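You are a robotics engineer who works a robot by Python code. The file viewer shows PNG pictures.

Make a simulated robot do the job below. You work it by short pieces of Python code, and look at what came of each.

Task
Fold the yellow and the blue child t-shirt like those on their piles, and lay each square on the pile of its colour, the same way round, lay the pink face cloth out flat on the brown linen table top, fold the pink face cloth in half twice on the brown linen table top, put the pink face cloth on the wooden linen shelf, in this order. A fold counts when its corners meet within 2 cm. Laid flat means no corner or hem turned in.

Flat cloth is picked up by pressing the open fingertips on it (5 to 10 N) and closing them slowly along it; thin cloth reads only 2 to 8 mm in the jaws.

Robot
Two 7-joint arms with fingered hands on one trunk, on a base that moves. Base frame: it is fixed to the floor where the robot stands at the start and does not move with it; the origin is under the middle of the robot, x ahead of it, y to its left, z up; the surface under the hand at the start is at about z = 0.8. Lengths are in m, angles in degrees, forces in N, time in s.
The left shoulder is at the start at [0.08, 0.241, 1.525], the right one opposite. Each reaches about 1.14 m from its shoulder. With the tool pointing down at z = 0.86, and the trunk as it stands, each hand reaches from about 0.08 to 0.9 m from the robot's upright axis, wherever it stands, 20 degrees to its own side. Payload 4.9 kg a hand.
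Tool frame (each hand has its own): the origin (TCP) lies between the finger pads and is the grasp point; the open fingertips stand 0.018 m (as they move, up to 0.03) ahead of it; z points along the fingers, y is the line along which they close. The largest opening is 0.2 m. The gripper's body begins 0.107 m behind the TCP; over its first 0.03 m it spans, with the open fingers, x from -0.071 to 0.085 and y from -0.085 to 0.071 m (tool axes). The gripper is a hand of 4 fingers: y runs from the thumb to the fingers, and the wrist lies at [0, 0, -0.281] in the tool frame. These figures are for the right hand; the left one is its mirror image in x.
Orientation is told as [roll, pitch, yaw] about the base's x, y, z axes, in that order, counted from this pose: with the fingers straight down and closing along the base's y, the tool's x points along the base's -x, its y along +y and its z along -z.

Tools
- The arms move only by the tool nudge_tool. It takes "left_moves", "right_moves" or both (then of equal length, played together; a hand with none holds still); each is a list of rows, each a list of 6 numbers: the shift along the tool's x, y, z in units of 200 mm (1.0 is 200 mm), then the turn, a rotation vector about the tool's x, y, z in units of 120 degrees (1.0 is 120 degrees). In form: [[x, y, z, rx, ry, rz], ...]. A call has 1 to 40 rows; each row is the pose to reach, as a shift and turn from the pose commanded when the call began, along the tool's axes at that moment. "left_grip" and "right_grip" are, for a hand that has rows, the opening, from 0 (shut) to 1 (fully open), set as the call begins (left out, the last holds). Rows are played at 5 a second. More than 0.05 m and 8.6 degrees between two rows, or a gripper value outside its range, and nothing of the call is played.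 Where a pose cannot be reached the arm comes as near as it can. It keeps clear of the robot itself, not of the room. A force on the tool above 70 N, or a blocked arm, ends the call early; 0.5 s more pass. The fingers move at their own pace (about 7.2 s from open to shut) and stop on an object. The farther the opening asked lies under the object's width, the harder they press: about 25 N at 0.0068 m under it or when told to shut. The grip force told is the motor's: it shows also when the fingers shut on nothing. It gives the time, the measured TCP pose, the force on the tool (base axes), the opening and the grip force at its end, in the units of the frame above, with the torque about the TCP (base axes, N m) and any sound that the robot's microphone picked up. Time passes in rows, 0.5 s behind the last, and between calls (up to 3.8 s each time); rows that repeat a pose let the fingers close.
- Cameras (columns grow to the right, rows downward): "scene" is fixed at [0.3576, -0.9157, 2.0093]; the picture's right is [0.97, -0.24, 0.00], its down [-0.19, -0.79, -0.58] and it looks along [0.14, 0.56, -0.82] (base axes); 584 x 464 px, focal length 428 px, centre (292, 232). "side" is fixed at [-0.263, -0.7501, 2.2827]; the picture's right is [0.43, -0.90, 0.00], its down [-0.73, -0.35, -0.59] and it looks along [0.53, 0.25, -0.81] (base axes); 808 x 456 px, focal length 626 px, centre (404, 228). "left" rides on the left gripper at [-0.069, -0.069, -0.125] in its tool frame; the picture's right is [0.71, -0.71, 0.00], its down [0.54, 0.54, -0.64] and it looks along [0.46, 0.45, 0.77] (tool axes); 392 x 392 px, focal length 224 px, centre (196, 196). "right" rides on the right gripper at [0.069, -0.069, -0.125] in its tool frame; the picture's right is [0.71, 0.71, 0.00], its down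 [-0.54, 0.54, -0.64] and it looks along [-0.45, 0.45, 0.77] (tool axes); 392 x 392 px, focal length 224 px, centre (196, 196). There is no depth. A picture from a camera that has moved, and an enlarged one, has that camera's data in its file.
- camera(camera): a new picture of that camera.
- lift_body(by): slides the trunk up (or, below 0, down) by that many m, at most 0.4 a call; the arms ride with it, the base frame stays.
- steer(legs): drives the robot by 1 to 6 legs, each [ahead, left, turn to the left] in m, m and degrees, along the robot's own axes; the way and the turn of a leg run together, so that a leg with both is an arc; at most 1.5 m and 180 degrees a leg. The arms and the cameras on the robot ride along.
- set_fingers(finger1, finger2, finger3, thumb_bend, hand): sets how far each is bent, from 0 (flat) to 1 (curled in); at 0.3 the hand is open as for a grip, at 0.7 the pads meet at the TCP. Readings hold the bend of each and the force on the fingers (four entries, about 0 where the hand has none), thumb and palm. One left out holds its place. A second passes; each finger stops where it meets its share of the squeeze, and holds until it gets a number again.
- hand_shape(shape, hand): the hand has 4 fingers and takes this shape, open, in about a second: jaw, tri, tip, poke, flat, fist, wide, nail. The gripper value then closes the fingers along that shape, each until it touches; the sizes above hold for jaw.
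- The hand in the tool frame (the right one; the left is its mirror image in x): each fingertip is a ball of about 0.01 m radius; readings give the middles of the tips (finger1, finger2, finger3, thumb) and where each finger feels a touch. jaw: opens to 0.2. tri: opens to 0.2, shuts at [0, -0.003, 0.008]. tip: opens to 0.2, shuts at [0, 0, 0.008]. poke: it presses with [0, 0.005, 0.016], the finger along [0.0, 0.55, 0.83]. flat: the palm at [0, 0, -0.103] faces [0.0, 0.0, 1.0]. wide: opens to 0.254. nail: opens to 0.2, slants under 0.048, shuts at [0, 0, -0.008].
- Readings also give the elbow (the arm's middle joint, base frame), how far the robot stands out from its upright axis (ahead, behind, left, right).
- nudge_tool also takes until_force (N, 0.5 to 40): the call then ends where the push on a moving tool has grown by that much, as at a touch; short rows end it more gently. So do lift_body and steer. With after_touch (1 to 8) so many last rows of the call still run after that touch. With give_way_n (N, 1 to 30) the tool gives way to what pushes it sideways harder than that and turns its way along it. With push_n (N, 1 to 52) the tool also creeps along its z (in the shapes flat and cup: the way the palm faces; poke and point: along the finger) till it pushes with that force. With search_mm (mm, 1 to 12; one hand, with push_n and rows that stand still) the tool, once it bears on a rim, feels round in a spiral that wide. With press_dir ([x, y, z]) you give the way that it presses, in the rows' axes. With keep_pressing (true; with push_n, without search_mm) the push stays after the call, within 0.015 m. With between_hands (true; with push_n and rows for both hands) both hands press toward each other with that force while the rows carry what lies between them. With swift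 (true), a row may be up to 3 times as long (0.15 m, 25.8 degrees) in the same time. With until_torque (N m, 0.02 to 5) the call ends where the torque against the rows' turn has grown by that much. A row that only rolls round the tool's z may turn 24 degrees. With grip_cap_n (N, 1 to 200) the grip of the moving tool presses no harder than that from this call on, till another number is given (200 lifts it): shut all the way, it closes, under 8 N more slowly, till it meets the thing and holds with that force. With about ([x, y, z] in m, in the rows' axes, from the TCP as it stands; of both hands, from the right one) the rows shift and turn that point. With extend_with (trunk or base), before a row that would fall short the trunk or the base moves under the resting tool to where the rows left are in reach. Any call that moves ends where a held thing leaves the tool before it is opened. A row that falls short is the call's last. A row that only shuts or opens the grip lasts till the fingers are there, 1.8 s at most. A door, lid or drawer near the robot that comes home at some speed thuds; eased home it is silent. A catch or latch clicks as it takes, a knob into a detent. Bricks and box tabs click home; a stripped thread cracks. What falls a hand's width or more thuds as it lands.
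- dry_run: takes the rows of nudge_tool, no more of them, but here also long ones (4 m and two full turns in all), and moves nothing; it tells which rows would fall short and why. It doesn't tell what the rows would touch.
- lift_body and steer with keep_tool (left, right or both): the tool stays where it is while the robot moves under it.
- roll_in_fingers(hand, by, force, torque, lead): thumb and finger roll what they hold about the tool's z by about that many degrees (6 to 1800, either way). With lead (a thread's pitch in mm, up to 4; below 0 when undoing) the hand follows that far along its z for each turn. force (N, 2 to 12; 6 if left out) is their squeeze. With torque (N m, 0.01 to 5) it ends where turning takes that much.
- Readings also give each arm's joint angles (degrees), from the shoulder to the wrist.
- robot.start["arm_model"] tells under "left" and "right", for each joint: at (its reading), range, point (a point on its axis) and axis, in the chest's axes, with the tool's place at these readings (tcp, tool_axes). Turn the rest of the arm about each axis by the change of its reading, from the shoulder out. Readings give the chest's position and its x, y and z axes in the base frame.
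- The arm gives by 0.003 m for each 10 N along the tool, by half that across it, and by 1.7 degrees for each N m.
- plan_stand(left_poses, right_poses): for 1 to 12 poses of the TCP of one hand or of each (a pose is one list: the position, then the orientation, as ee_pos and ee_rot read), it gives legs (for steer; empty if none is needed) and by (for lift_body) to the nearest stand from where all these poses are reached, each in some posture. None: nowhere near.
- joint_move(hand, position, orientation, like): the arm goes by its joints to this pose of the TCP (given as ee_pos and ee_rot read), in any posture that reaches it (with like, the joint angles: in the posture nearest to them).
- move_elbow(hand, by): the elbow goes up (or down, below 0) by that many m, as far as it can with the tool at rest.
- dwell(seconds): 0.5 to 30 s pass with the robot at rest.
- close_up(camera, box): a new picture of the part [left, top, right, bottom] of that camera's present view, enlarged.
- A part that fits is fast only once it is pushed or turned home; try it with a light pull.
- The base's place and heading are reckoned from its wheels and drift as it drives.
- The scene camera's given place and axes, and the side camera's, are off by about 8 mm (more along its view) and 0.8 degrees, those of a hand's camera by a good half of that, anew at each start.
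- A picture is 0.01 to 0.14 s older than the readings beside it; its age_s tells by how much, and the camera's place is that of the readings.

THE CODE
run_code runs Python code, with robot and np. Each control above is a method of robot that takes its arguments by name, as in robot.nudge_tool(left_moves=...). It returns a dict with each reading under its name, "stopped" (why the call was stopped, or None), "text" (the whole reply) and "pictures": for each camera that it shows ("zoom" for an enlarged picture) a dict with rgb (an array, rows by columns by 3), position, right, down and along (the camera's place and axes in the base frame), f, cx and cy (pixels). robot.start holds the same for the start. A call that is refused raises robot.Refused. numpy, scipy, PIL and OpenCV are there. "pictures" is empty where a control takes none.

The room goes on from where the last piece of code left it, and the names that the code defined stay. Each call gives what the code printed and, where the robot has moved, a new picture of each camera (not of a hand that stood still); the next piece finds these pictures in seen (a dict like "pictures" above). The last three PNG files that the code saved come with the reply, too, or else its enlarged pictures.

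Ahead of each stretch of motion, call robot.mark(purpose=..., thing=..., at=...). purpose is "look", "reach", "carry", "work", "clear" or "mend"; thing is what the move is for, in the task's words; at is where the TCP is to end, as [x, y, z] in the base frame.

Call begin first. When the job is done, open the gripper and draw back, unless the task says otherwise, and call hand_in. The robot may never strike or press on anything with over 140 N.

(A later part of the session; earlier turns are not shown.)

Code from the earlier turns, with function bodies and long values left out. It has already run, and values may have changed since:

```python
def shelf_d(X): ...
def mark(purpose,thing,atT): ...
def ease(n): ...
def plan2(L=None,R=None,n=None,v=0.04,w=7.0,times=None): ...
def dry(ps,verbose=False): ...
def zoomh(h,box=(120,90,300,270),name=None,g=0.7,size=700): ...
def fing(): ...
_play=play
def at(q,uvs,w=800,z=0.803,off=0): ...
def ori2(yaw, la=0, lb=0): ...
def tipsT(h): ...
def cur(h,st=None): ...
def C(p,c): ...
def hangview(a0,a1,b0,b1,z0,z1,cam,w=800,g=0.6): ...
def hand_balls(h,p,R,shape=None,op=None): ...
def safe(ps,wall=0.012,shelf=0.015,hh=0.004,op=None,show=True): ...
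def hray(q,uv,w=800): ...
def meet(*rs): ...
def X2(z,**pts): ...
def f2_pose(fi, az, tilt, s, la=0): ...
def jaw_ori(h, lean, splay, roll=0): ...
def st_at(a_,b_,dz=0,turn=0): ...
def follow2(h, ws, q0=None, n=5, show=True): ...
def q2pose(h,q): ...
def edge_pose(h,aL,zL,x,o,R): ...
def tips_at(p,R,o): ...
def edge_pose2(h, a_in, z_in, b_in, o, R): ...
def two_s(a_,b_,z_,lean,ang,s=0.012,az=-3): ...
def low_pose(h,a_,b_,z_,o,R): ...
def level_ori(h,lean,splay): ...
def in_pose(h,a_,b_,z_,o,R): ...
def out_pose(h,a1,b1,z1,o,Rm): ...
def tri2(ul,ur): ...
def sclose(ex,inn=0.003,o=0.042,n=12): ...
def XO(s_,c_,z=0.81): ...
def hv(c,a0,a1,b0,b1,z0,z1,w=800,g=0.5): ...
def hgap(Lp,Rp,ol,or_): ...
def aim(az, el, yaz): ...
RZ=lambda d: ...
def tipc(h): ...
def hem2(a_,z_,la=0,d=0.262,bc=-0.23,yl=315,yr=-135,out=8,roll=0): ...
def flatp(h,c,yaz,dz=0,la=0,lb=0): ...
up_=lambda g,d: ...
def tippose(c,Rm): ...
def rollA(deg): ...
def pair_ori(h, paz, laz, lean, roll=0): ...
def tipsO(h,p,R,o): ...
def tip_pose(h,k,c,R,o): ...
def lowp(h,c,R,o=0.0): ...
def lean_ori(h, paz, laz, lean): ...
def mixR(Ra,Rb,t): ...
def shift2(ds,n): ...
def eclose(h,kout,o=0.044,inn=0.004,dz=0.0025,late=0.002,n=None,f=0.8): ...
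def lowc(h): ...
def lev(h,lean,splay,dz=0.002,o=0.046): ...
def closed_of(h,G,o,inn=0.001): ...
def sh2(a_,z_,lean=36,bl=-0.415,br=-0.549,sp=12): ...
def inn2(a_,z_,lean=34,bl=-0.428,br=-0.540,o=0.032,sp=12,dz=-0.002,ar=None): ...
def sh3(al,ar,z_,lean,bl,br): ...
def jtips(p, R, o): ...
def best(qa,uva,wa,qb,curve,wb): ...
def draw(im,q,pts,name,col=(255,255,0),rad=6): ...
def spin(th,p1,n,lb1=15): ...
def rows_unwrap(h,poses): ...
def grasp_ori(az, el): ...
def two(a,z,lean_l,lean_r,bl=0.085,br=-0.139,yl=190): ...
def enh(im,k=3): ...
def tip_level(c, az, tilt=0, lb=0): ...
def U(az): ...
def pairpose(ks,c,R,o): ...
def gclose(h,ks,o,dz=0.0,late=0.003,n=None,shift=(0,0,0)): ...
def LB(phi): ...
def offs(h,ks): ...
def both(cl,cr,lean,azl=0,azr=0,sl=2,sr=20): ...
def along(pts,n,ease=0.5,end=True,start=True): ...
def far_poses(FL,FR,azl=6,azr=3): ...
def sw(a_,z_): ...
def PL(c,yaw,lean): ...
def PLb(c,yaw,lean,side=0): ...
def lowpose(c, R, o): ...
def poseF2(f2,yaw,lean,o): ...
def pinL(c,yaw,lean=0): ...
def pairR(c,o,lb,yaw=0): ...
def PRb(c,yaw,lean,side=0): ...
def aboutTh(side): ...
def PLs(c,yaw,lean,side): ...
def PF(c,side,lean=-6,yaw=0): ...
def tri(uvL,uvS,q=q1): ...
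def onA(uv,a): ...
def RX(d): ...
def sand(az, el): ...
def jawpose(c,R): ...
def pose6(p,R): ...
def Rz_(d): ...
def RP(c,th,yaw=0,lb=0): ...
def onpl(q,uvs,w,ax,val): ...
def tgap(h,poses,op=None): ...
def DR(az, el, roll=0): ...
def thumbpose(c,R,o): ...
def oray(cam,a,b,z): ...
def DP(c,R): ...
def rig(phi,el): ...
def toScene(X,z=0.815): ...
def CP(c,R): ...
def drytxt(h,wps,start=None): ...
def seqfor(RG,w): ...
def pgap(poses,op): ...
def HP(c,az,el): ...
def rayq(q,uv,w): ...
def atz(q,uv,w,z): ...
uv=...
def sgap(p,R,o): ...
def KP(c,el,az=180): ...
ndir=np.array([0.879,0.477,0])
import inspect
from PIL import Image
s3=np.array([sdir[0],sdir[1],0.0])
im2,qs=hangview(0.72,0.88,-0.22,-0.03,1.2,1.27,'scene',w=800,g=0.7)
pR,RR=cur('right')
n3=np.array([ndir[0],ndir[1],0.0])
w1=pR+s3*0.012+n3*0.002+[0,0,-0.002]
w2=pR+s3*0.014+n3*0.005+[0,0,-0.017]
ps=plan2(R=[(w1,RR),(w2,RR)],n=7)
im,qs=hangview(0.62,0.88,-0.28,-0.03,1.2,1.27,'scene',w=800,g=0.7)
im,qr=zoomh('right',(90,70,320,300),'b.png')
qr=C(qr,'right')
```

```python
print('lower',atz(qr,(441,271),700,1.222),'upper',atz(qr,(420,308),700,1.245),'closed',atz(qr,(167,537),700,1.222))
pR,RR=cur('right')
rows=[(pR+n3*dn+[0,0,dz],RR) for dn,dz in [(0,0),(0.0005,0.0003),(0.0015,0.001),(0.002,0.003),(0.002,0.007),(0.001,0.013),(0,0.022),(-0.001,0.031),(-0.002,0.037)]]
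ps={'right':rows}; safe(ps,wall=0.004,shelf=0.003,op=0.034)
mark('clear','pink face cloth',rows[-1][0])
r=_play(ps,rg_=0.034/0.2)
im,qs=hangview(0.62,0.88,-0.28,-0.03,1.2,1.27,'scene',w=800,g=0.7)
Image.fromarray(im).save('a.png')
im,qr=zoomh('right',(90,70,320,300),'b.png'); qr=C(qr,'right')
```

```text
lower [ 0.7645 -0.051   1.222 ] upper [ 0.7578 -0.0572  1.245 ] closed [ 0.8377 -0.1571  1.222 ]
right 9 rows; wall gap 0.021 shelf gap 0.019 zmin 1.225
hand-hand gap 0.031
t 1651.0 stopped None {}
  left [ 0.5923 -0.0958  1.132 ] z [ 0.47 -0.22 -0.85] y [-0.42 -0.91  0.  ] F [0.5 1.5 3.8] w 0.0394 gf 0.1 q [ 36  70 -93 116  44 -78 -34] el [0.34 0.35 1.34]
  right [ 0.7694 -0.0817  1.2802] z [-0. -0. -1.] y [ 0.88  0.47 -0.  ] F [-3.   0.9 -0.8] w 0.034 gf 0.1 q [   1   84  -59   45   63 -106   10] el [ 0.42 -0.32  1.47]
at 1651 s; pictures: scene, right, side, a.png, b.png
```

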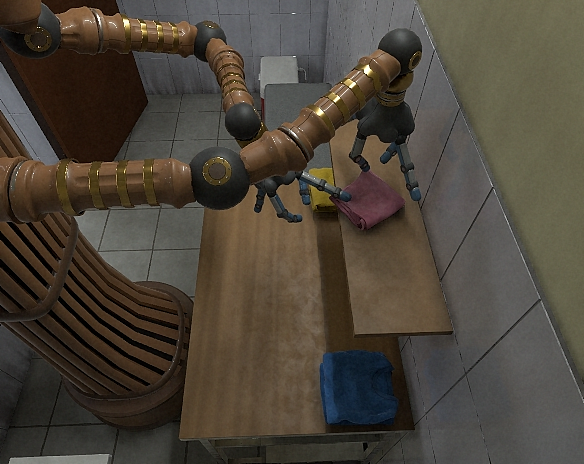

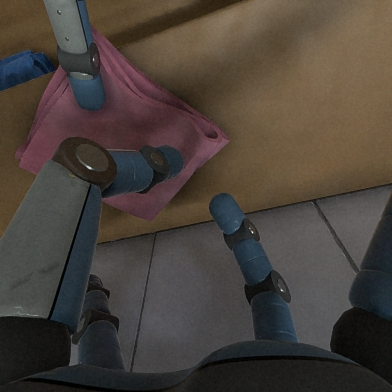

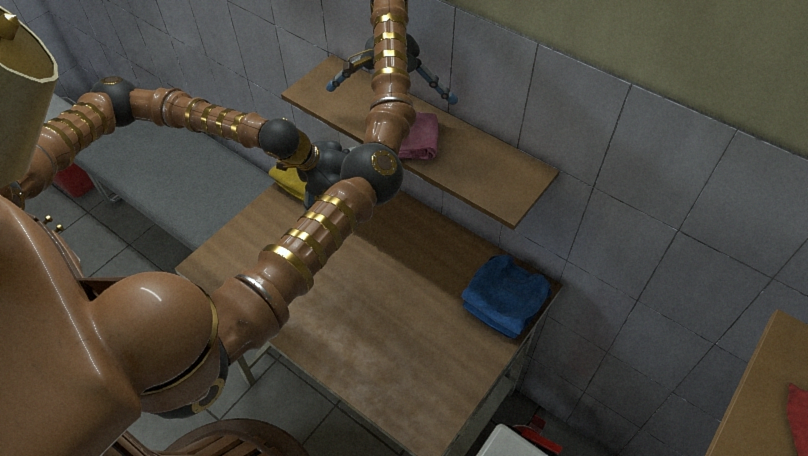

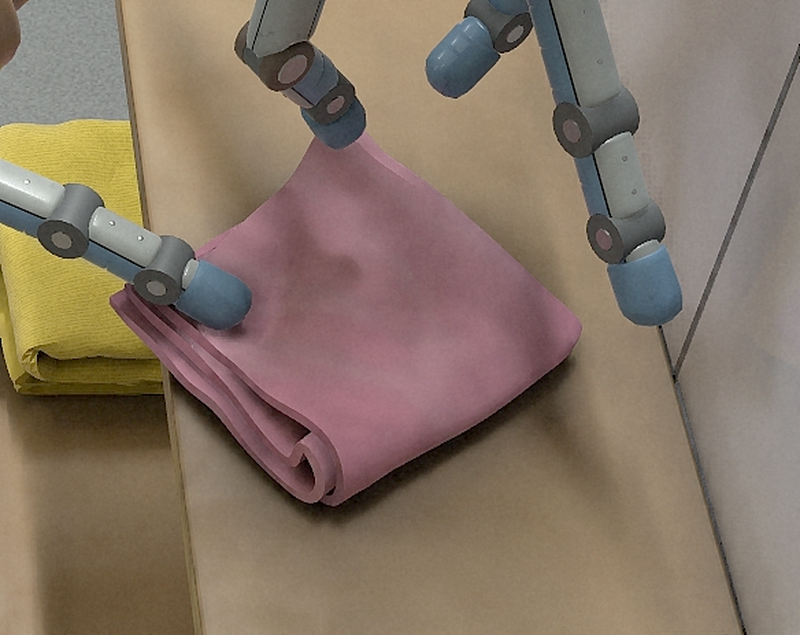

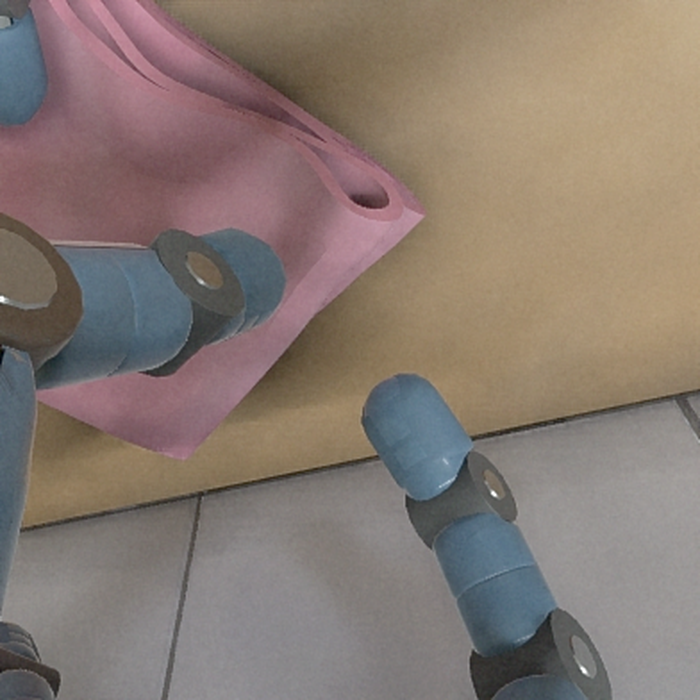

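```python
for z in (1.216,1.222,1.228): print('lower',atz(qr,(423,214),700,z))
for z in (1.235,1.243,1.25): print('upper',atz(qr,(392,218),700,z))
print('closed',meet(hray(qr,(187,458),700),rayq(qs,(581,330),800)))
print('hem end',atz(qs,(325,500),800,1.212),'loose',atz(qs,(110,298),800,1.215))
im,qr2=zoomh('right',(180,105,245,170),'b.png'); qr2=C(qr2,'right')
im,qr3=zoomh('right',(50,0,140,90),'c.png'); qr3=C(qr3,'right')
im,qd=hangview(0.62,0.88,-0.28,-0.03,1.2,1.27,'side',w=800,g=0.7)
Image.fromarray(im).save('a.png')
```

```text
lower [ 0.7687 -0.0523  1.216 ]
lower [ 0.7657 -0.0523  1.222 ]
lower [ 0.7627 -0.0524  1.228 ]
upper [ 0.7578 -0.0605  1.235 ]
upper [ 0.7538 -0.0602  1.243 ]
upper [ 0.7504 -0.0599  1.25  ]
closed (array([ 0.8373, -0.1583,  1.2204]), [0.0007, 0.0007])
hem end [ 0.7277 -0.232   1.212 ] loose [ 0.6552 -0.132   1.215 ]
at 1651 s; pictures: b.png, c.png, a.png
```

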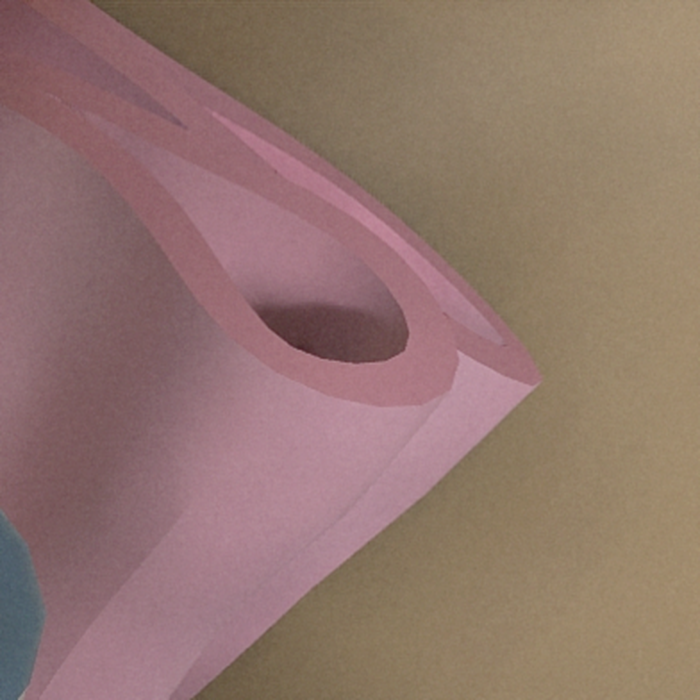

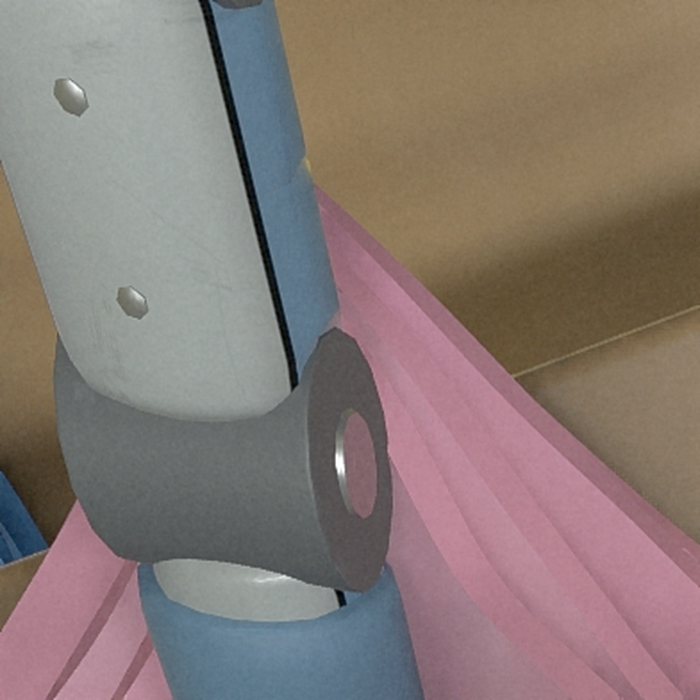

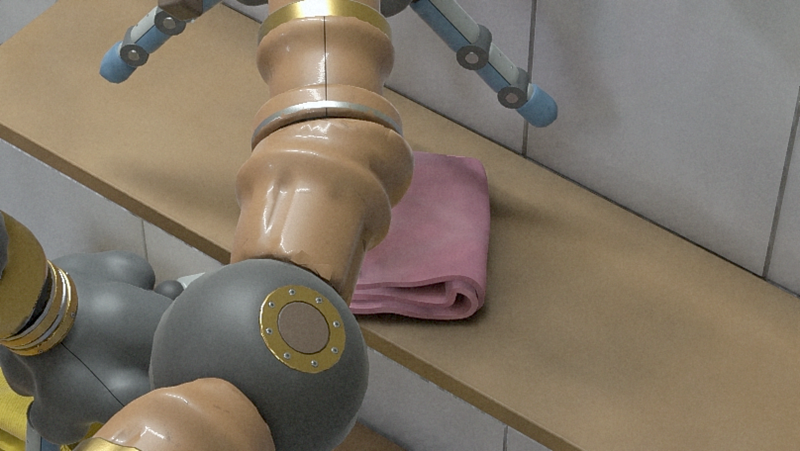

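```python
pL,RL=cur('left'); tp=tipsT('left')[2]; pR,RR=cur('right')
Qp=np.array([0.802,-0.140,0.0])
def arcL(s,tot=-35,push=0.016,yawf=0.7,up=0.0022):
    th=tot*s; v=tp-Qp; v[2]=0; v2=RZ(th)@v
    t2=Qp+v2*(1-push*s/np.linalg.norm(v)); t2[2]=tp[2]+up*min(1,s*12)
    Ry=RZ(th*yawf)
    return (t2+Ry@(pL-tp),Ry@RL),t2
for yawf in (1.0,0.7,0.4):
    L=[arcL(s,yawf=yawf)[0] for s in ease(20)]
    Rr=[(pR+np.array([-0.005,-0.01,0.055])*min(1,s*1.8),RR) for s in ease(20)]
    ps={'left':L,'right':Rr}
    try:
        safe(ps,wall=0.004,shelf=-0.005); print(yawf,dry(ps),arcL(1,yawf=yawf)[1])
    except AssertionError: print(yawf,'unsafe')
    P,rr=hand_balls('left',*L[-1]); d=shelf_d(P)-rr
    print(np.sort(d)[:6].round(4))
print(ease(20))
```

```text
left 20 rows; wall gap 0.133 shelf gap -0.013 zmin 1.051
1.0 unsafe
[-0.0127 -0.0076 -0.0062 -0.0002  0.01    0.0131]
left 20 rows; wall gap 0.132 shelf gap -0.009 zmin 1.051
0.7 unsafe
[-0.0091 -0.0062 -0.0002  0.01    0.0192  0.0228]
left 20 rows; wall gap 0.132 shelf gap -0.002 zmin 1.051
right 20 rows; wall gap 0.025 shelf gap 0.059 zmin 1.265
hand-hand gap 0.054
0.4 True [ 0.7286128  -0.09345284  1.22271761]
[-0.0002  0.0001  0.01    0.0192  0.0202  0.0245]
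[0.028625 0.064    0.105375 0.152    0.203125 0.258    0.315875 0.376    0.437625 0.5      0.562375 0.624    0.684125 0.742    0.796875 0.848
 0.894625 0.936    0.971375 1.      ]
at 1651 s; pictures: scene, side
```

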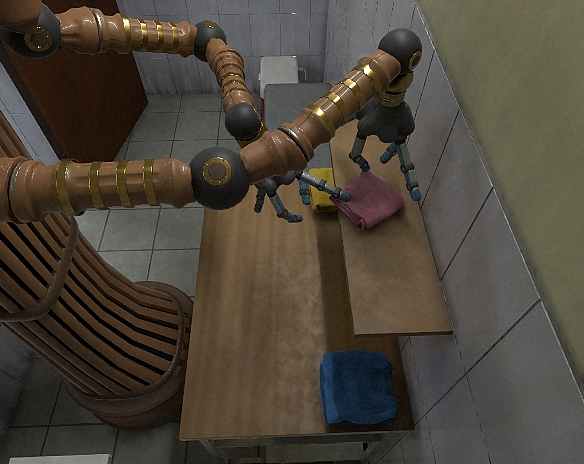

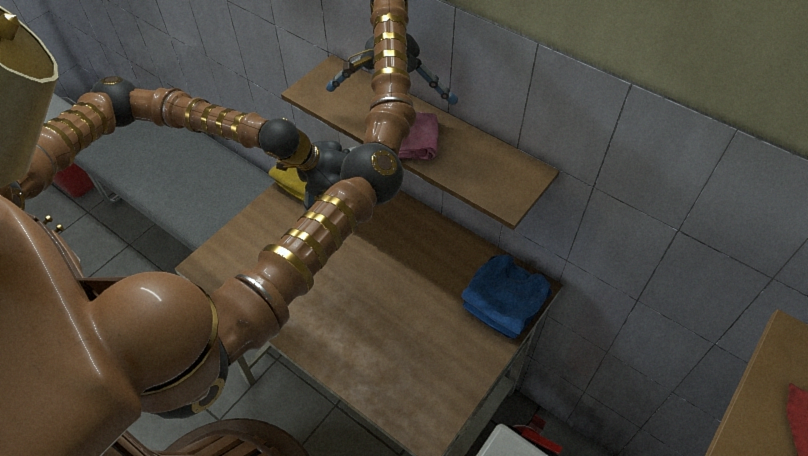

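```python
for yawf in (0.4,0.25,0.15,0.0):
    P,rr=hand_balls('left',*arcL(1,yawf=yawf)[0]); d=shelf_d(P)-rr
    print(yawf,[(P[i].round(3).tolist(),round(float(d[i]),3)) for i in np.argsort(d)[:5]])
```

```text
0.4 [([0.731, -0.096, 1.216], -0.0), ([0.665, 0.053, 1.172], 0.0), ([0.718, -0.085, 1.229], 0.01), ([0.703, -0.073, 1.239], 0.019), ([0.644, 0.06, 1.206], 0.02)]
0.25 [([0.732, -0.095, 1.216], -0.0), ([0.718, -0.086, 1.229], 0.01), ([0.652, 0.047, 1.172], 0.012), ([0.701, -0.075, 1.239], 0.019), ([0.655, 0.02, 1.144], 0.029)]
0.15 [([0.732, -0.095, 1.216], -0.0), ([0.717, -0.087, 1.229], 0.01), ([0.7, -0.077, 1.239], 0.019), ([0.644, 0.042, 1.172], 0.02), ([0.648, 0.015, 1.144], 0.033)]
0.0 [([0.732, -0.095, 1.216], -0.0), ([0.717, -0.088, 1.229], 0.01), ([0.699, -0.08, 1.239], 0.019), ([0.632, 0.033, 1.172], 0.032), ([0.639, 0.007, 1.144], 0.039)]
at 1651 s; pictures: none, as the robot has not moved
```

```python
ss=ease(12)*0.55
L=[arcL(s,yawf=0.12)[0] for s in ss]
Rr=[(pR+np.array([-0.005,-0.01,0.055])*s,RR) for s in ease(12)]
ps={'left':L,'right':Rr}; safe(ps,wall=0.004,shelf=-0.005)
mark('mend','pink face cloth',L[-1][0])
r=_play(ps)
print(tipsT('left')[2])
im,qs=hangview(0.62,0.88,-0.28,-0.0,1.2,1.27,'scene',w=800,g=0.7)
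Image.fromarray(im).save('a.png')
im,qr=zoomh('right',(50,30,300,280),'b.png'); qr=C(qr,'right')
```

```text
left 12 rows; wall gap 0.148 shelf gap -0.002 zmin 1.051
right 12 rows; wall gap 0.025 shelf gap 0.059 zmin 1.265
hand-hand gap 0.054
t 1654.1 stopped None {}
  left [ 0.6072 -0.0604  1.1339] z [ 0.47 -0.24 -0.85] y [-0.46 -0.89 -0.  ] F [-1.5  0.3  0.8] w 0.0394 gf 0.0 q [ 40  71 -93 115  47 -74 -40] el [0.32 0.38 1.35]
  right [ 0.7639 -0.0922  1.3353] z [ 0.  0. -1.] y [0.88 0.47 0.  ] F [-2.3 -0.8  0.8] w 0.034 gf 0.2 q [   2   87  -60   46   66 -109   11] el [ 0.42 -0.33  1.5 ]
[ 0.71140291 -0.11407748  1.22162495]
at 1654 s; pictures: scene, right, left, side, a.png, b.png
```

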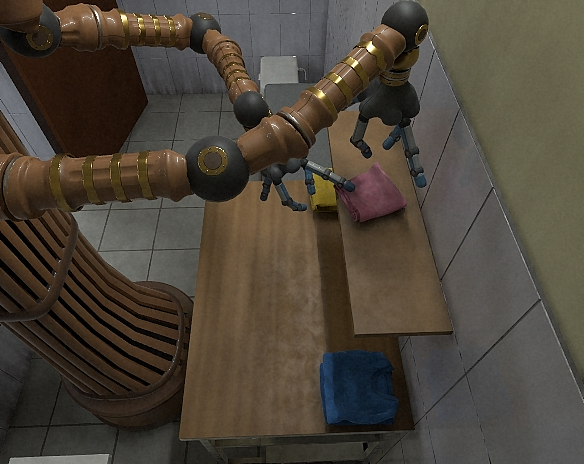

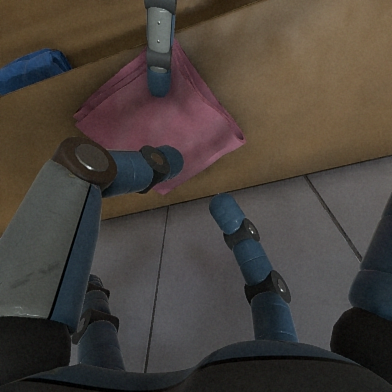

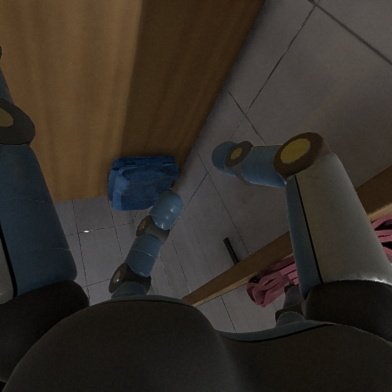

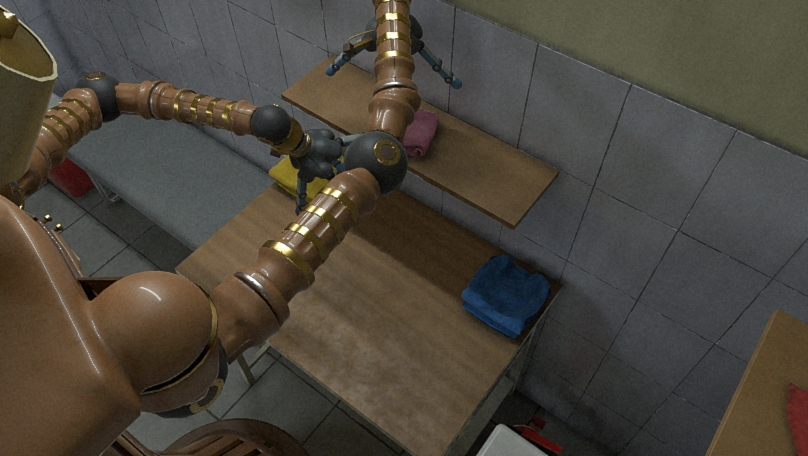

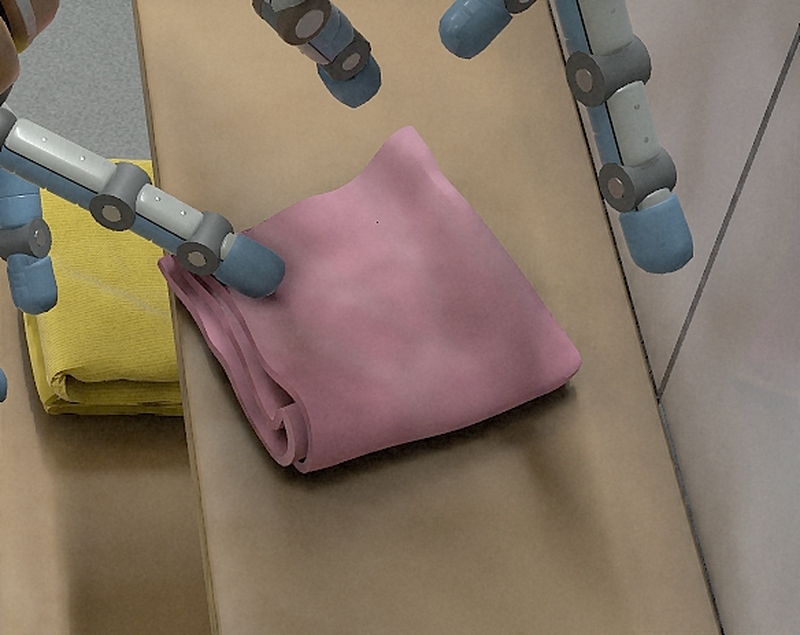

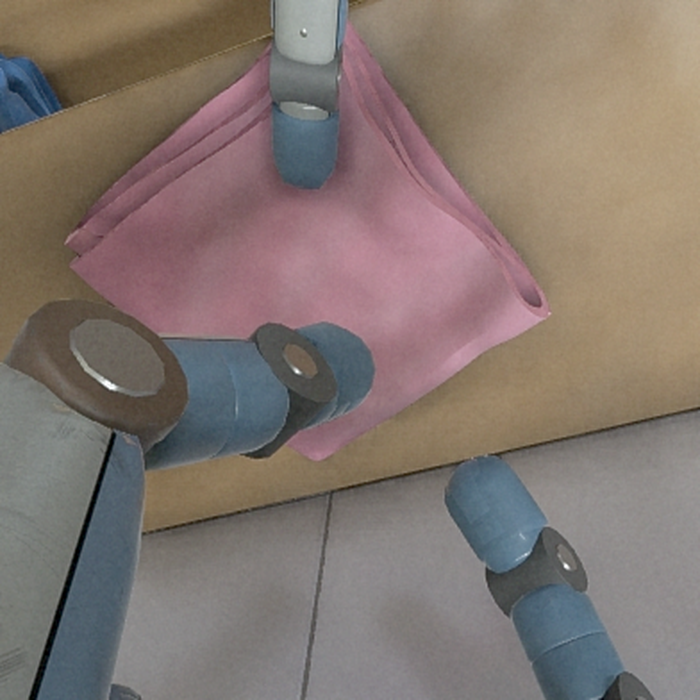

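```python
print('upper',meet(hray(qr,(540,315),700),rayq(qs,(411,127),800)))
print('lower',atz(qr,(551,315),700,1.222))
print('closed',meet(hray(qr,(320,460),700),rayq(qs,(580,368),800)))
print('hem end',atz(qs,(297,468),800,1.212),'loose',atz(qs,(159,263),800,1.215))
```

```text
upper (array([ 0.7816, -0.0494,  1.2474]), [0.0003, 0.0003])
lower [ 0.7969 -0.0433  1.222 ]
closed (array([ 0.8411, -0.1632,  1.218 ]), [0.0013, 0.0013])
hem end [ 0.716  -0.2086  1.212 ] loose [ 0.6694 -0.0967  1.215 ]
at 1654 s; pictures: none, as the robot has not moved
```

```python
pL,RL=cur('left'); tp=tipsT('left')[2]
Qp=np.array([0.815,-0.145,0.0])
L=[arcL(s,tot=-19,push=0.009,yawf=0.0,up=0.0)[0] for s in ease(12)]
print(arcL(1,tot=-19,push=0.009,yawf=0.0,up=0.0)[1])
P,rr=hand_balls('left',*L[-1]); d=shelf_d(P)-rr
print([(P[i].round(3).tolist(),round(float(d[i]),3)) for i in np.argsort(d)[:5]])
assert np.sort(d)[1]>0.008
ps={'left':L}; safe(ps,wall=0.004,shelf=-0.005)
mark('mend','pink face cloth',L[-1][0])
r=_play(ps)
print(tipsT('left')[2])
im,qs=hangview(0.62,0.88,-0.25,0.02,1.2,1.27,'scene',w=800,g=0.7)
Image.fromarray(im).save('a.png')
im,qr=zoomh('right',(50,30,300,280),'b.png'); qr=C(qr,'right')
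```

```text
[ 0.73443052 -0.0872759   1.22162495]
[([0.738, -0.089, 1.216], -0.0), ([0.723, -0.081, 1.229], 0.01), ([0.706, -0.072, 1.239], 0.019), ([0.643, 0.044, 1.172], 0.02), ([0.649, 0.018, 1.144], 0.032)]
left 12 rows; wall gap 0.125 shelf gap -0.000 zmin 1.053
hand-hand gap 0.076
t 1657.0 stopped None {}
  left [ 0.6297 -0.0337  1.1345] z [ 0.47 -0.24 -0.85] y [-0.46 -0.89 -0.  ] F [-1.1  0.5  3.2] w 0.0394 gf 0.1 q [ 42  71 -93 113  49 -72 -44] el [0.31 0.39 1.35]
  right [ 0.764  -0.092   1.3355] z [-0. -0. -1.] y [ 0.88  0.47 -0.  ] F [-2.2 -0.9  0.8] w 0.034 gf 0.1 q [   2   87  -60   46   66 -109   11] el [ 0.42 -0.33  1.5 ]
[ 0.73240879 -0.08638885  1.22079494]
at 1657 s; pictures: scene, left, side, a.png, b.png
```

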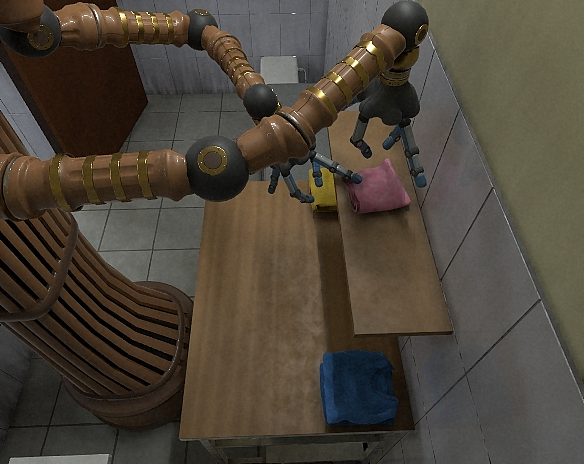

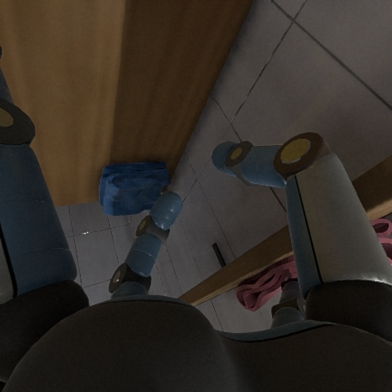

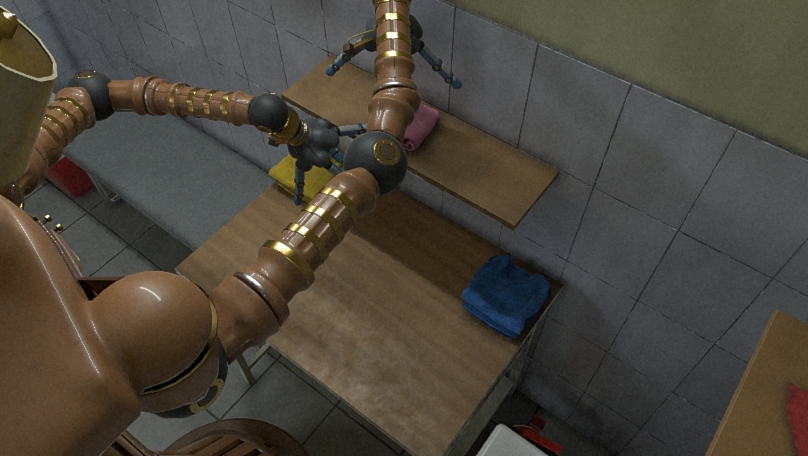

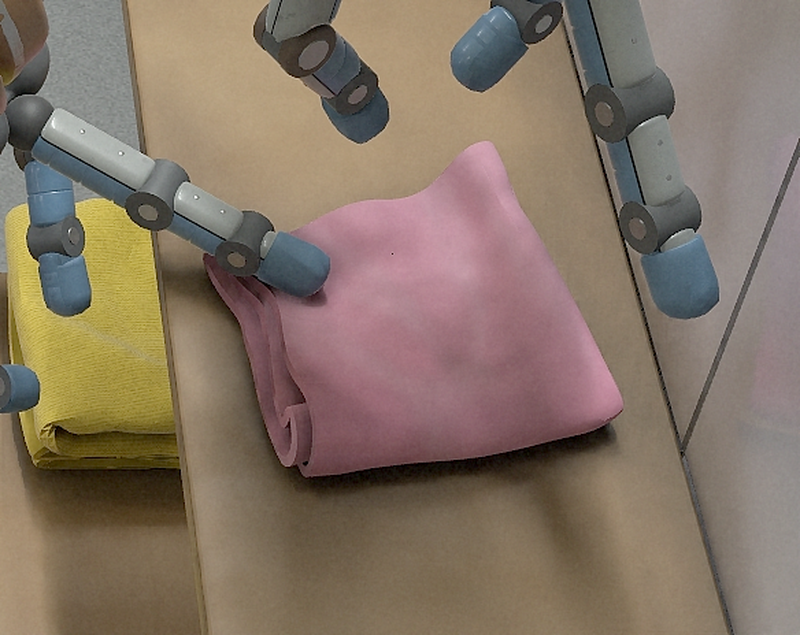

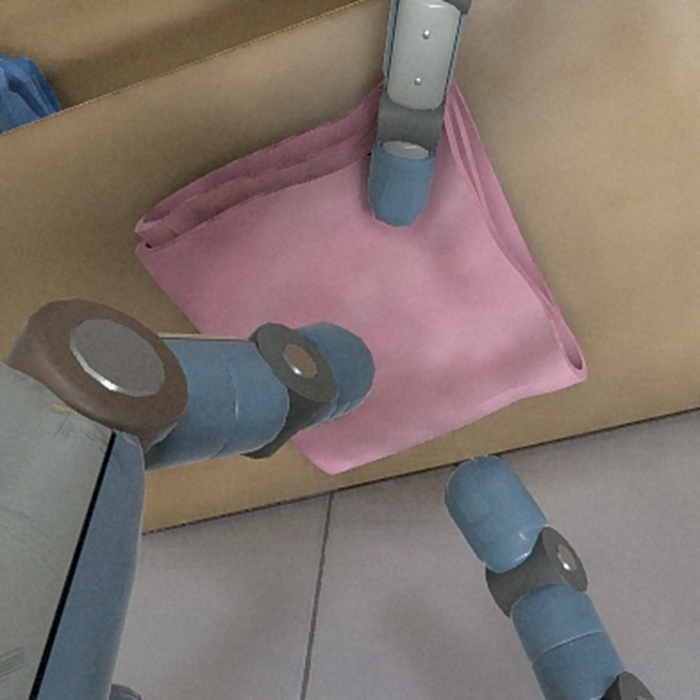

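```python
pL,RL=cur('left')
ps=plan2(L=[(pL+np.array([-0.001,0,0.014]),RL),(pL+np.array([-0.02,0.005,0.04]),RL),(pL+np.array([-0.12,0.04,0.06]),RL)],n=11)
print([ (p-pL).round(3).tolist() for p,R in ps['left']])
safe(ps,wall=0.004,shelf=-0.002)
mark('clear','pink face cloth',ps['left'][-1][0])
r=_play(ps)
im,qs=hangview(0.66,0.88,-0.22,0.0,1.2,1.27,'scene',w=800,g=0.7)
Image.fromarray(im).save('a.png')
im,qr=zoomh('right',(80,30,280,230),'b.png'); qr=C(qr,'right')
```

```text
[[-0.0, 0.0, 0.009], [-0.003, 0.0, 0.02], [-0.012, 0.003, 0.033], [-0.023, 0.006, 0.042], [-0.036, 0.01, 0.047], [-0.05, 0.015, 0.051], [-0.066, 0.02, 0.055], [-0.081, 0.025, 0.058], [-0.096, 0.031, 0.059], [-0.11, 0.036, 0.06], [-0.12, 0.04, 0.06]]
left 11 rows; wall gap 0.126 shelf gap 0.010 zmin 1.062
hand-hand gap 0.053
t 1659.7 stopped None {}
  left [0.5107 0.0062 1.1948] z [ 0.46 -0.24 -0.86] y [-0.46 -0.89  0.  ] F [ 0.2  0.5 -1.7] w 0.0394 gf 0.1 q [ 52  73 -91 134  52 -82 -37] el [0.27 0.45 1.37]
  right [ 0.7643 -0.0918  1.3354] z [-0. -0. -1.] y [ 0.88  0.47 -0.  ] F [-2.1 -1.   0.7] w 0.034 gf 0.0 q [   2   87  -60   46   66 -109   10] el [ 0.42 -0.33  1.5 ]
at 1660 s; pictures: scene, left, side, a.png, b.png
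```

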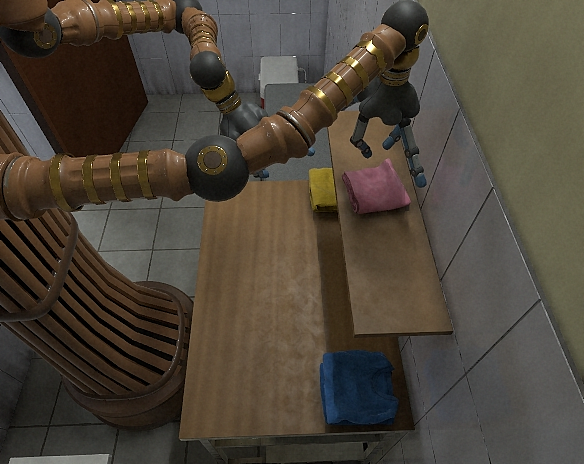

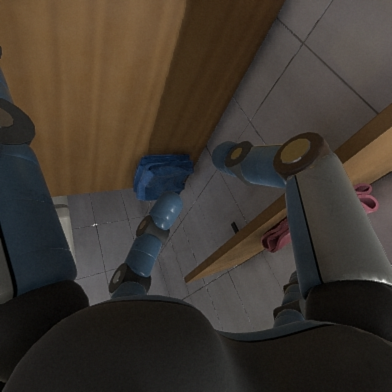

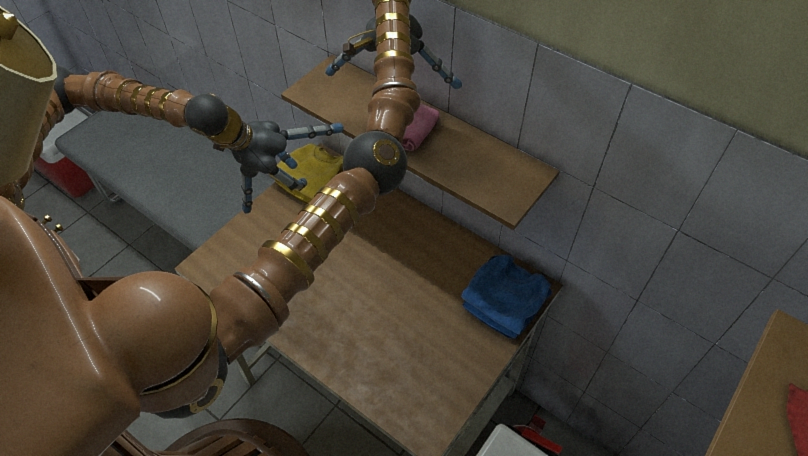

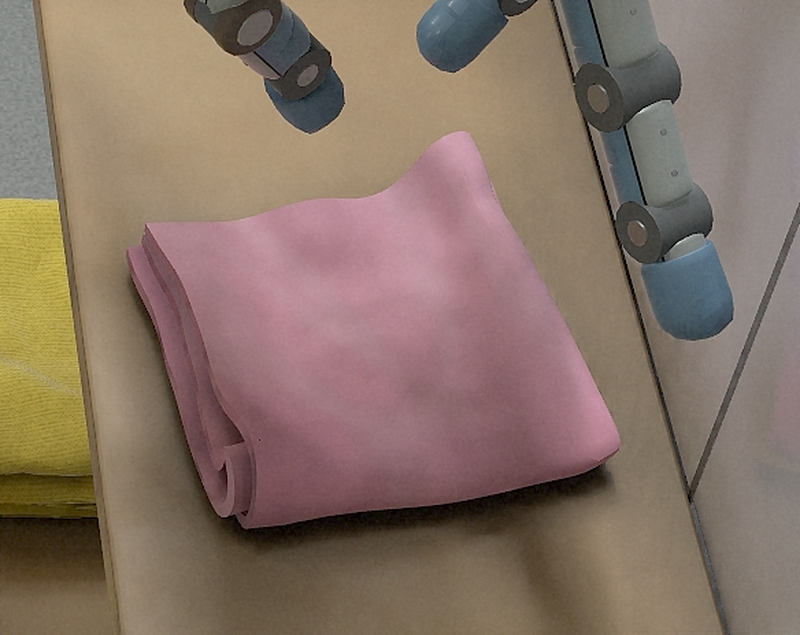

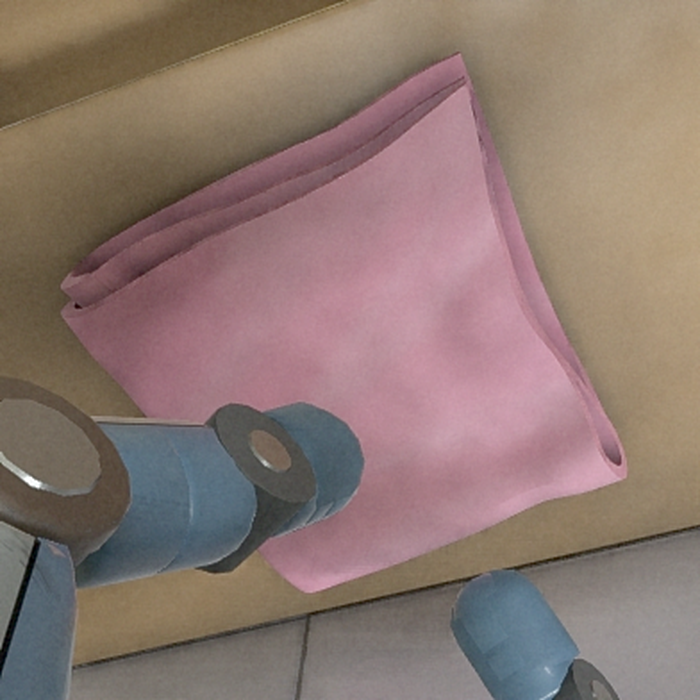

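```python
print('top',meet(hray(qr,(466,85),700),rayq(qs,(146,225),800)))
print('second',meet(hray(qr,(461,54),700),rayq(qs,(127,249),800)))
print('upper spine',meet(hray(qr,(620,478),700),rayq(qs,(462,131),800)))
print('closed',meet(hray(qr,(310,592),700),rayq(qs,(620,450),800)))
im,q1=zoomh('right',(185,35,245,95),'a.png'); q1=C(q1,'right')
im,q2=zoomh('right',(220,120,280,180),'b.png'); q2=C(q2,'right')
im,q3=zoomh('left',(250,160,392,280),'c.png'); q3=C(q3,'left')
```

```text
top (array([ 0.7013, -0.0584,  1.2259]), [0.0014, 0.0014])
second (array([ 0.696 , -0.0576,  1.2131]), [0.0015, 0.0015])
upper spine (array([ 0.8115, -0.0397,  1.2509]), [0.001, 0.001])
closed (array([ 0.8507, -0.1603,  1.2188]), [0.0012, 0.0012])
at 1660 s; pictures: a.png, b.png, c.png
```

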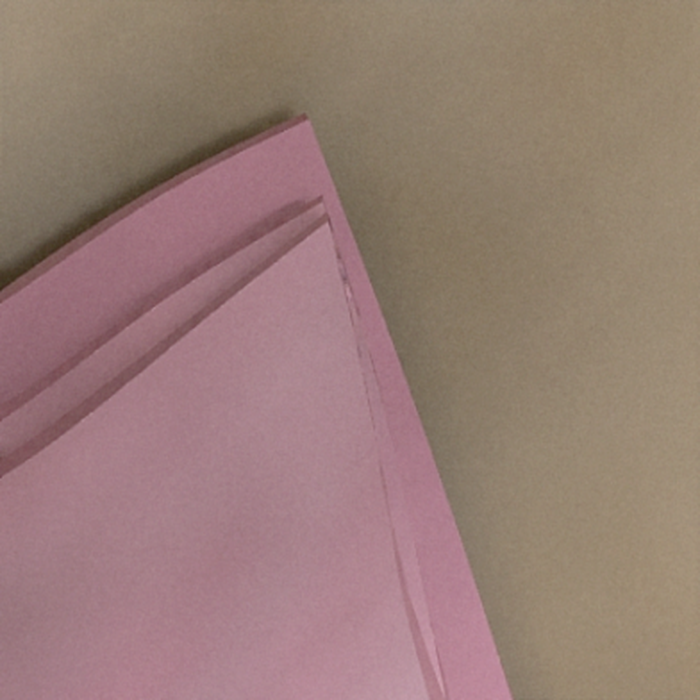

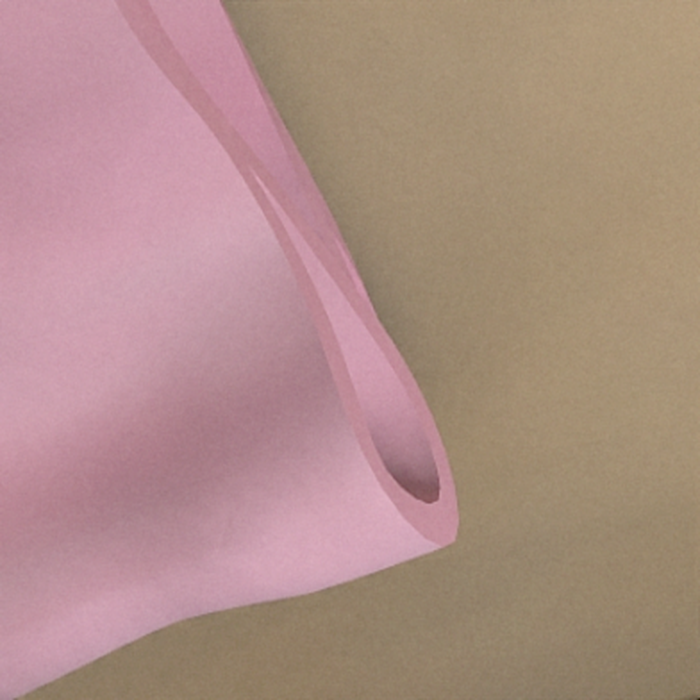

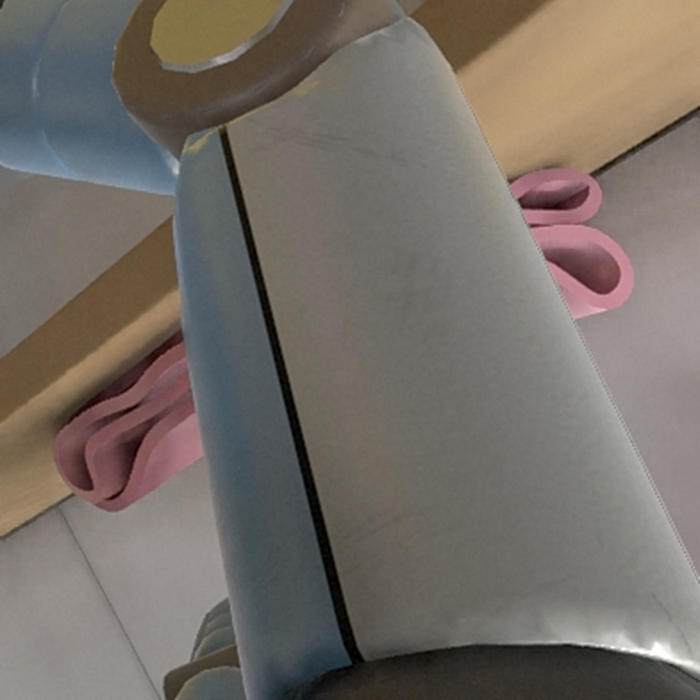

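```python
print('upper nose',meet(hray(q3,(630,290),700),hray(q2,(457,535),700)))
for b in (-0.035,-0.04,-0.045,-0.05):
    print(b,'upper',onpl(q3,[(632,280)],700,1,b),'lower',onpl(q3,[(602,198)],700,1,b),'lower bottom',onpl(q3,[(560,168)],700,1,b))
print(q3['position'])
```

```text
upper nose (array([ 0.8184, -0.0371,  1.241 ]), [0.0014, 0.0014])
-0.035 upper [[ 0.8153 -0.035   1.2384]] lower [[ 0.8356 -0.035   1.2116]] lower bottom [[ 0.8267 -0.035   1.1987]]
-0.04 upper [[ 0.827  -0.04    1.2375]] lower [[ 0.848  -0.04    1.2099]] lower bottom [[ 0.8388 -0.04    1.1967]]
-0.045 upper [[ 0.8387 -0.045   1.2367]] lower [[ 0.8603 -0.045   1.2083]] lower bottom [[ 0.8508 -0.045   1.1946]]
-0.05 upper [[ 0.8504 -0.05    1.2358]] lower [[ 0.8726 -0.05    1.2066]] lower bottom [[ 0.8629 -0.05    1.1925]]
[0.44630234 0.03871014 1.2673396 ]
at 1660 s; pictures: none, as the robot has not moved
```

```python
pL,RL=cur('left'); pR,RR=cur('right')
camL=np.array([-0.069,-0.069,-0.125]); rgt=np.array([0.71,-0.71,0]); dwn=np.array([0.54,0.54,-0.64]); alg=np.array([0.46,0.45,0.77])
def view(p,R,X,op):
    c=p+R@camL; v=R.T@(np.array(X)-c)
    uv=(196+224*(v@rgt)/(v@alg),196+224*(v@dwn)/(v@alg))
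    P,rr=hand_balls('left',p,R,op=op)
    d=np.array(X)-c; Ln=np.linalg.norm(d); d/=Ln
    t=(P-c)@d; m=t>0.035
    gap=(np.linalg.norm((P-c)-np.outer(t,d),axis=1)-rr)[m].min()
    return np.round(uv).tolist(),round(float(gap),3),c.round(3).tolist()
X=[0.70,-0.058,1.212]
print(view(pL,RL,X,0.039))
for yaw in (-27,-15,0,15):
  for lean in (-31,-45,-60):
    R=RZ(yaw)@ori2(180,lean,0); p=np.array([0.44,0.05,1.20])
    print(yaw,lean,view(p,R,X,0.2),view(p,R,X,0.12))
```

```text
([308.0, 210.0], 0.003, [0.433, 0.125, 1.266])
-27 -31 ([313.0, 214.0], 0.015, [0.361, 0.168, 1.272]) ([313.0, 214.0], 0.007, [0.361, 0.168, 1.272])
-27 -45 ([289.0, 180.0], 0.022, [0.349, 0.174, 1.24]) ([289.0, 180.0], 0.017, [0.349, 0.174, 1.24])
-27 -60 ([264.0, 147.0], 0.032, [0.344, 0.176, 1.203]) ([264.0, 147.0], 0.01, [0.344, 0.176, 1.203])
-15 -31 ([281.0, 231.0], 0.024, [0.339, 0.149, 1.272]) ([281.0, 231.0], 0.016, [0.339, 0.149, 1.272])
-15 -45 ([261.0, 199.0], 0.029, [0.325, 0.152, 1.24]) ([261.0, 199.0], 0.023, [0.325, 0.152, 1.24])
-15 -60 ([238.0, 167.0], 0.037, [0.32, 0.154, 1.203]) ([238.0, 167.0], 0.029, [0.32, 0.154, 1.203])
0 -31 ([243.0, 249.0], 0.019, [0.316, 0.119, 1.272]) ([243.0, 249.0], 0.019, [0.316, 0.119, 1.272])
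0 -45 ([227.0, 219.0], 0.026, [0.303, 0.119, 1.24]) ([227.0, 219.0], 0.026, [0.303, 0.119, 1.24])
0 -60 ([208.0, 190.0], 0.032, [0.297, 0.119, 1.203]) ([208.0, 190.0], 0.032, [0.297, 0.119, 1.203])
15 -31 ([206.0, 266.0], 0.014, [0.303, 0.085, 1.272]) ([206.0, 266.0], 0.014, [0.303, 0.085, 1.272])
15 -45 ([194.0, 239.0], 0.021, [0.29, 0.081, 1.24]) ([194.0, 239.0], 0.021, [0.29, 0.081, 1.24])
15 -60 ([178.0, 213.0], 0.027, [0.284, 0.08, 1.203]) ([178.0, 213.0], 0.026, [0.284, 0.08, 1.203])
at 1660 s; pictures: none, as the robot has not moved
```

```python
eL=(np.array([0.42,0.08,1.20]),RZ(-20)@ori2(180,-50,0))
eR=(np.array([0.41,-0.34,1.19]),DR(190,62))
ps=plan2(L=[eL],R=[(np.array([0.66,-0.14,1.35]),DR(203,82)),(np.array([0.53,-0.23,1.31]),DR(196,72)),eR],n=20)
safe({h:p[:4] for h,p in ps.items()},wall=0.004,shelf=0.02,op=0.06)
safe({h:p[4:] for h,p in ps.items()},wall=0.01,shelf=0.02,op=0.2)
print(dry(ps))
mark('clear','pink face cloth',eR[0])
r=_play(ps,lg=1.0,rg_=1.0)
im,qs=hangview(0.66,0.88,-0.22,0.0,1.2,1.27,'scene',w=800,g=0.7); Image.fromarray(im).save('a.png')
im,qd=hangview(0.66,0.88,-0.22,0.0,1.2,1.27,'side',w=800,g=0.7); Image.fromarray(im).save('b.png')
uv,_,_=view(*cur('left'),[0.73,-0.08,1.22],0.2); print(uv)
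im,q3=zoomh('left',(int(uv[0]-55),int(uv[1]-45),int(uv[0]+55),int(uv[1]+45)),'c.png'); q3=C(q3,'left')
```

```text
left 4 rows; wall gap 0.247 shelf gap 0.084 zmin 1.109
right 4 rows; wall gap 0.038 shelf gap 0.114 zmin 1.320
hand-hand gap 0.063
left 16 rows; wall gap 0.266 shelf gap 0.102 zmin 1.082
right 16 rows; wall gap 0.084 shelf gap 0.128 zmin 1.121
hand-hand gap 0.031
DRY left hand would fall short: row 12, 13, 14, 15, 16, 17, 18, 19, 20 (row 12: joint 4 at its end (1 is at the shoulder); short by 0.008 m and 1.0 degrees; the last pose is in reach with the trunk moved by 0.15 m; with extend_with the robot looks for a place from which the rows are in reach)
right hand would fall short: row 19, 20 (row 19: joint 4 at its end (1 is at the shoulder); short by 0.014 m and 1.0 degrees; the last pose is in reach with the trunk moved by 0.05 m; with extend_with the robot looks for a place from which the rows are in reach)
left fingertips at the last pose, as now bent (base frame): [[0.333, 0.029, 1.098], [0.411, -0.055, 1.195], [0.492, -0.07, 1.321], [0.441, -0.004, 1.196]]
right fingertips at the last pose, as now bent (base frame): [[0.324, -0.288, 1.2], [0.353, -0.435, 1.194], [0.315, -0.578, 1.197], [0.305, -0.433, 1.168]]
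False
DRY left hand would fall short: row 12, 13, 14, 15, 16, 17, 18, 19, 20 (row 12: joint 4 at its end (1 is at the shoulder); short by 0.008 m and 1.0 degrees; the last pose is in reach with the trunk moved by 0.15 m; with extend_with the robot looks for a place from which the rows are in reach)
right hand would fall short: row 19, 20 (row 19: joint 4 at its end (1 is at the shoulder); short by 0.014 m and 1.0 degrees; the last pose is in reach with the trunk moved by 0.05 m; with extend_with the robot looks for a place from which the rows are in reach)
left fingertips at the last pose, as now bent (base frame): [[0.333, 0.029, 1.098], [0.411, -0.055, 1.195], [0.492, -0.07, 1.321], [0.441, -0.004, 1.196]]
right fingertips at the last pose, as now bent (base frame): [[0.324, -0.288, 1.2], [0.353, -0.435, 1.194], [0.315, -0.578, 1.197], [0.305, -0.433, 1.168]]
Traceback (most recent call last):
  File "code744", line 8, in <module>
    r=_play(ps,lg=1.0,rg_=1.0)
  File "code33", line 34, in play
    if check and not dry(part): raise RuntimeError('dry run falls short')
                                ^^^^^^^^^^^^^^^^^^^^^^^^^^^^^^^^^^^^^^^^^
RuntimeError: dry run falls short
at 1660 s; pictures: scene, side
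```

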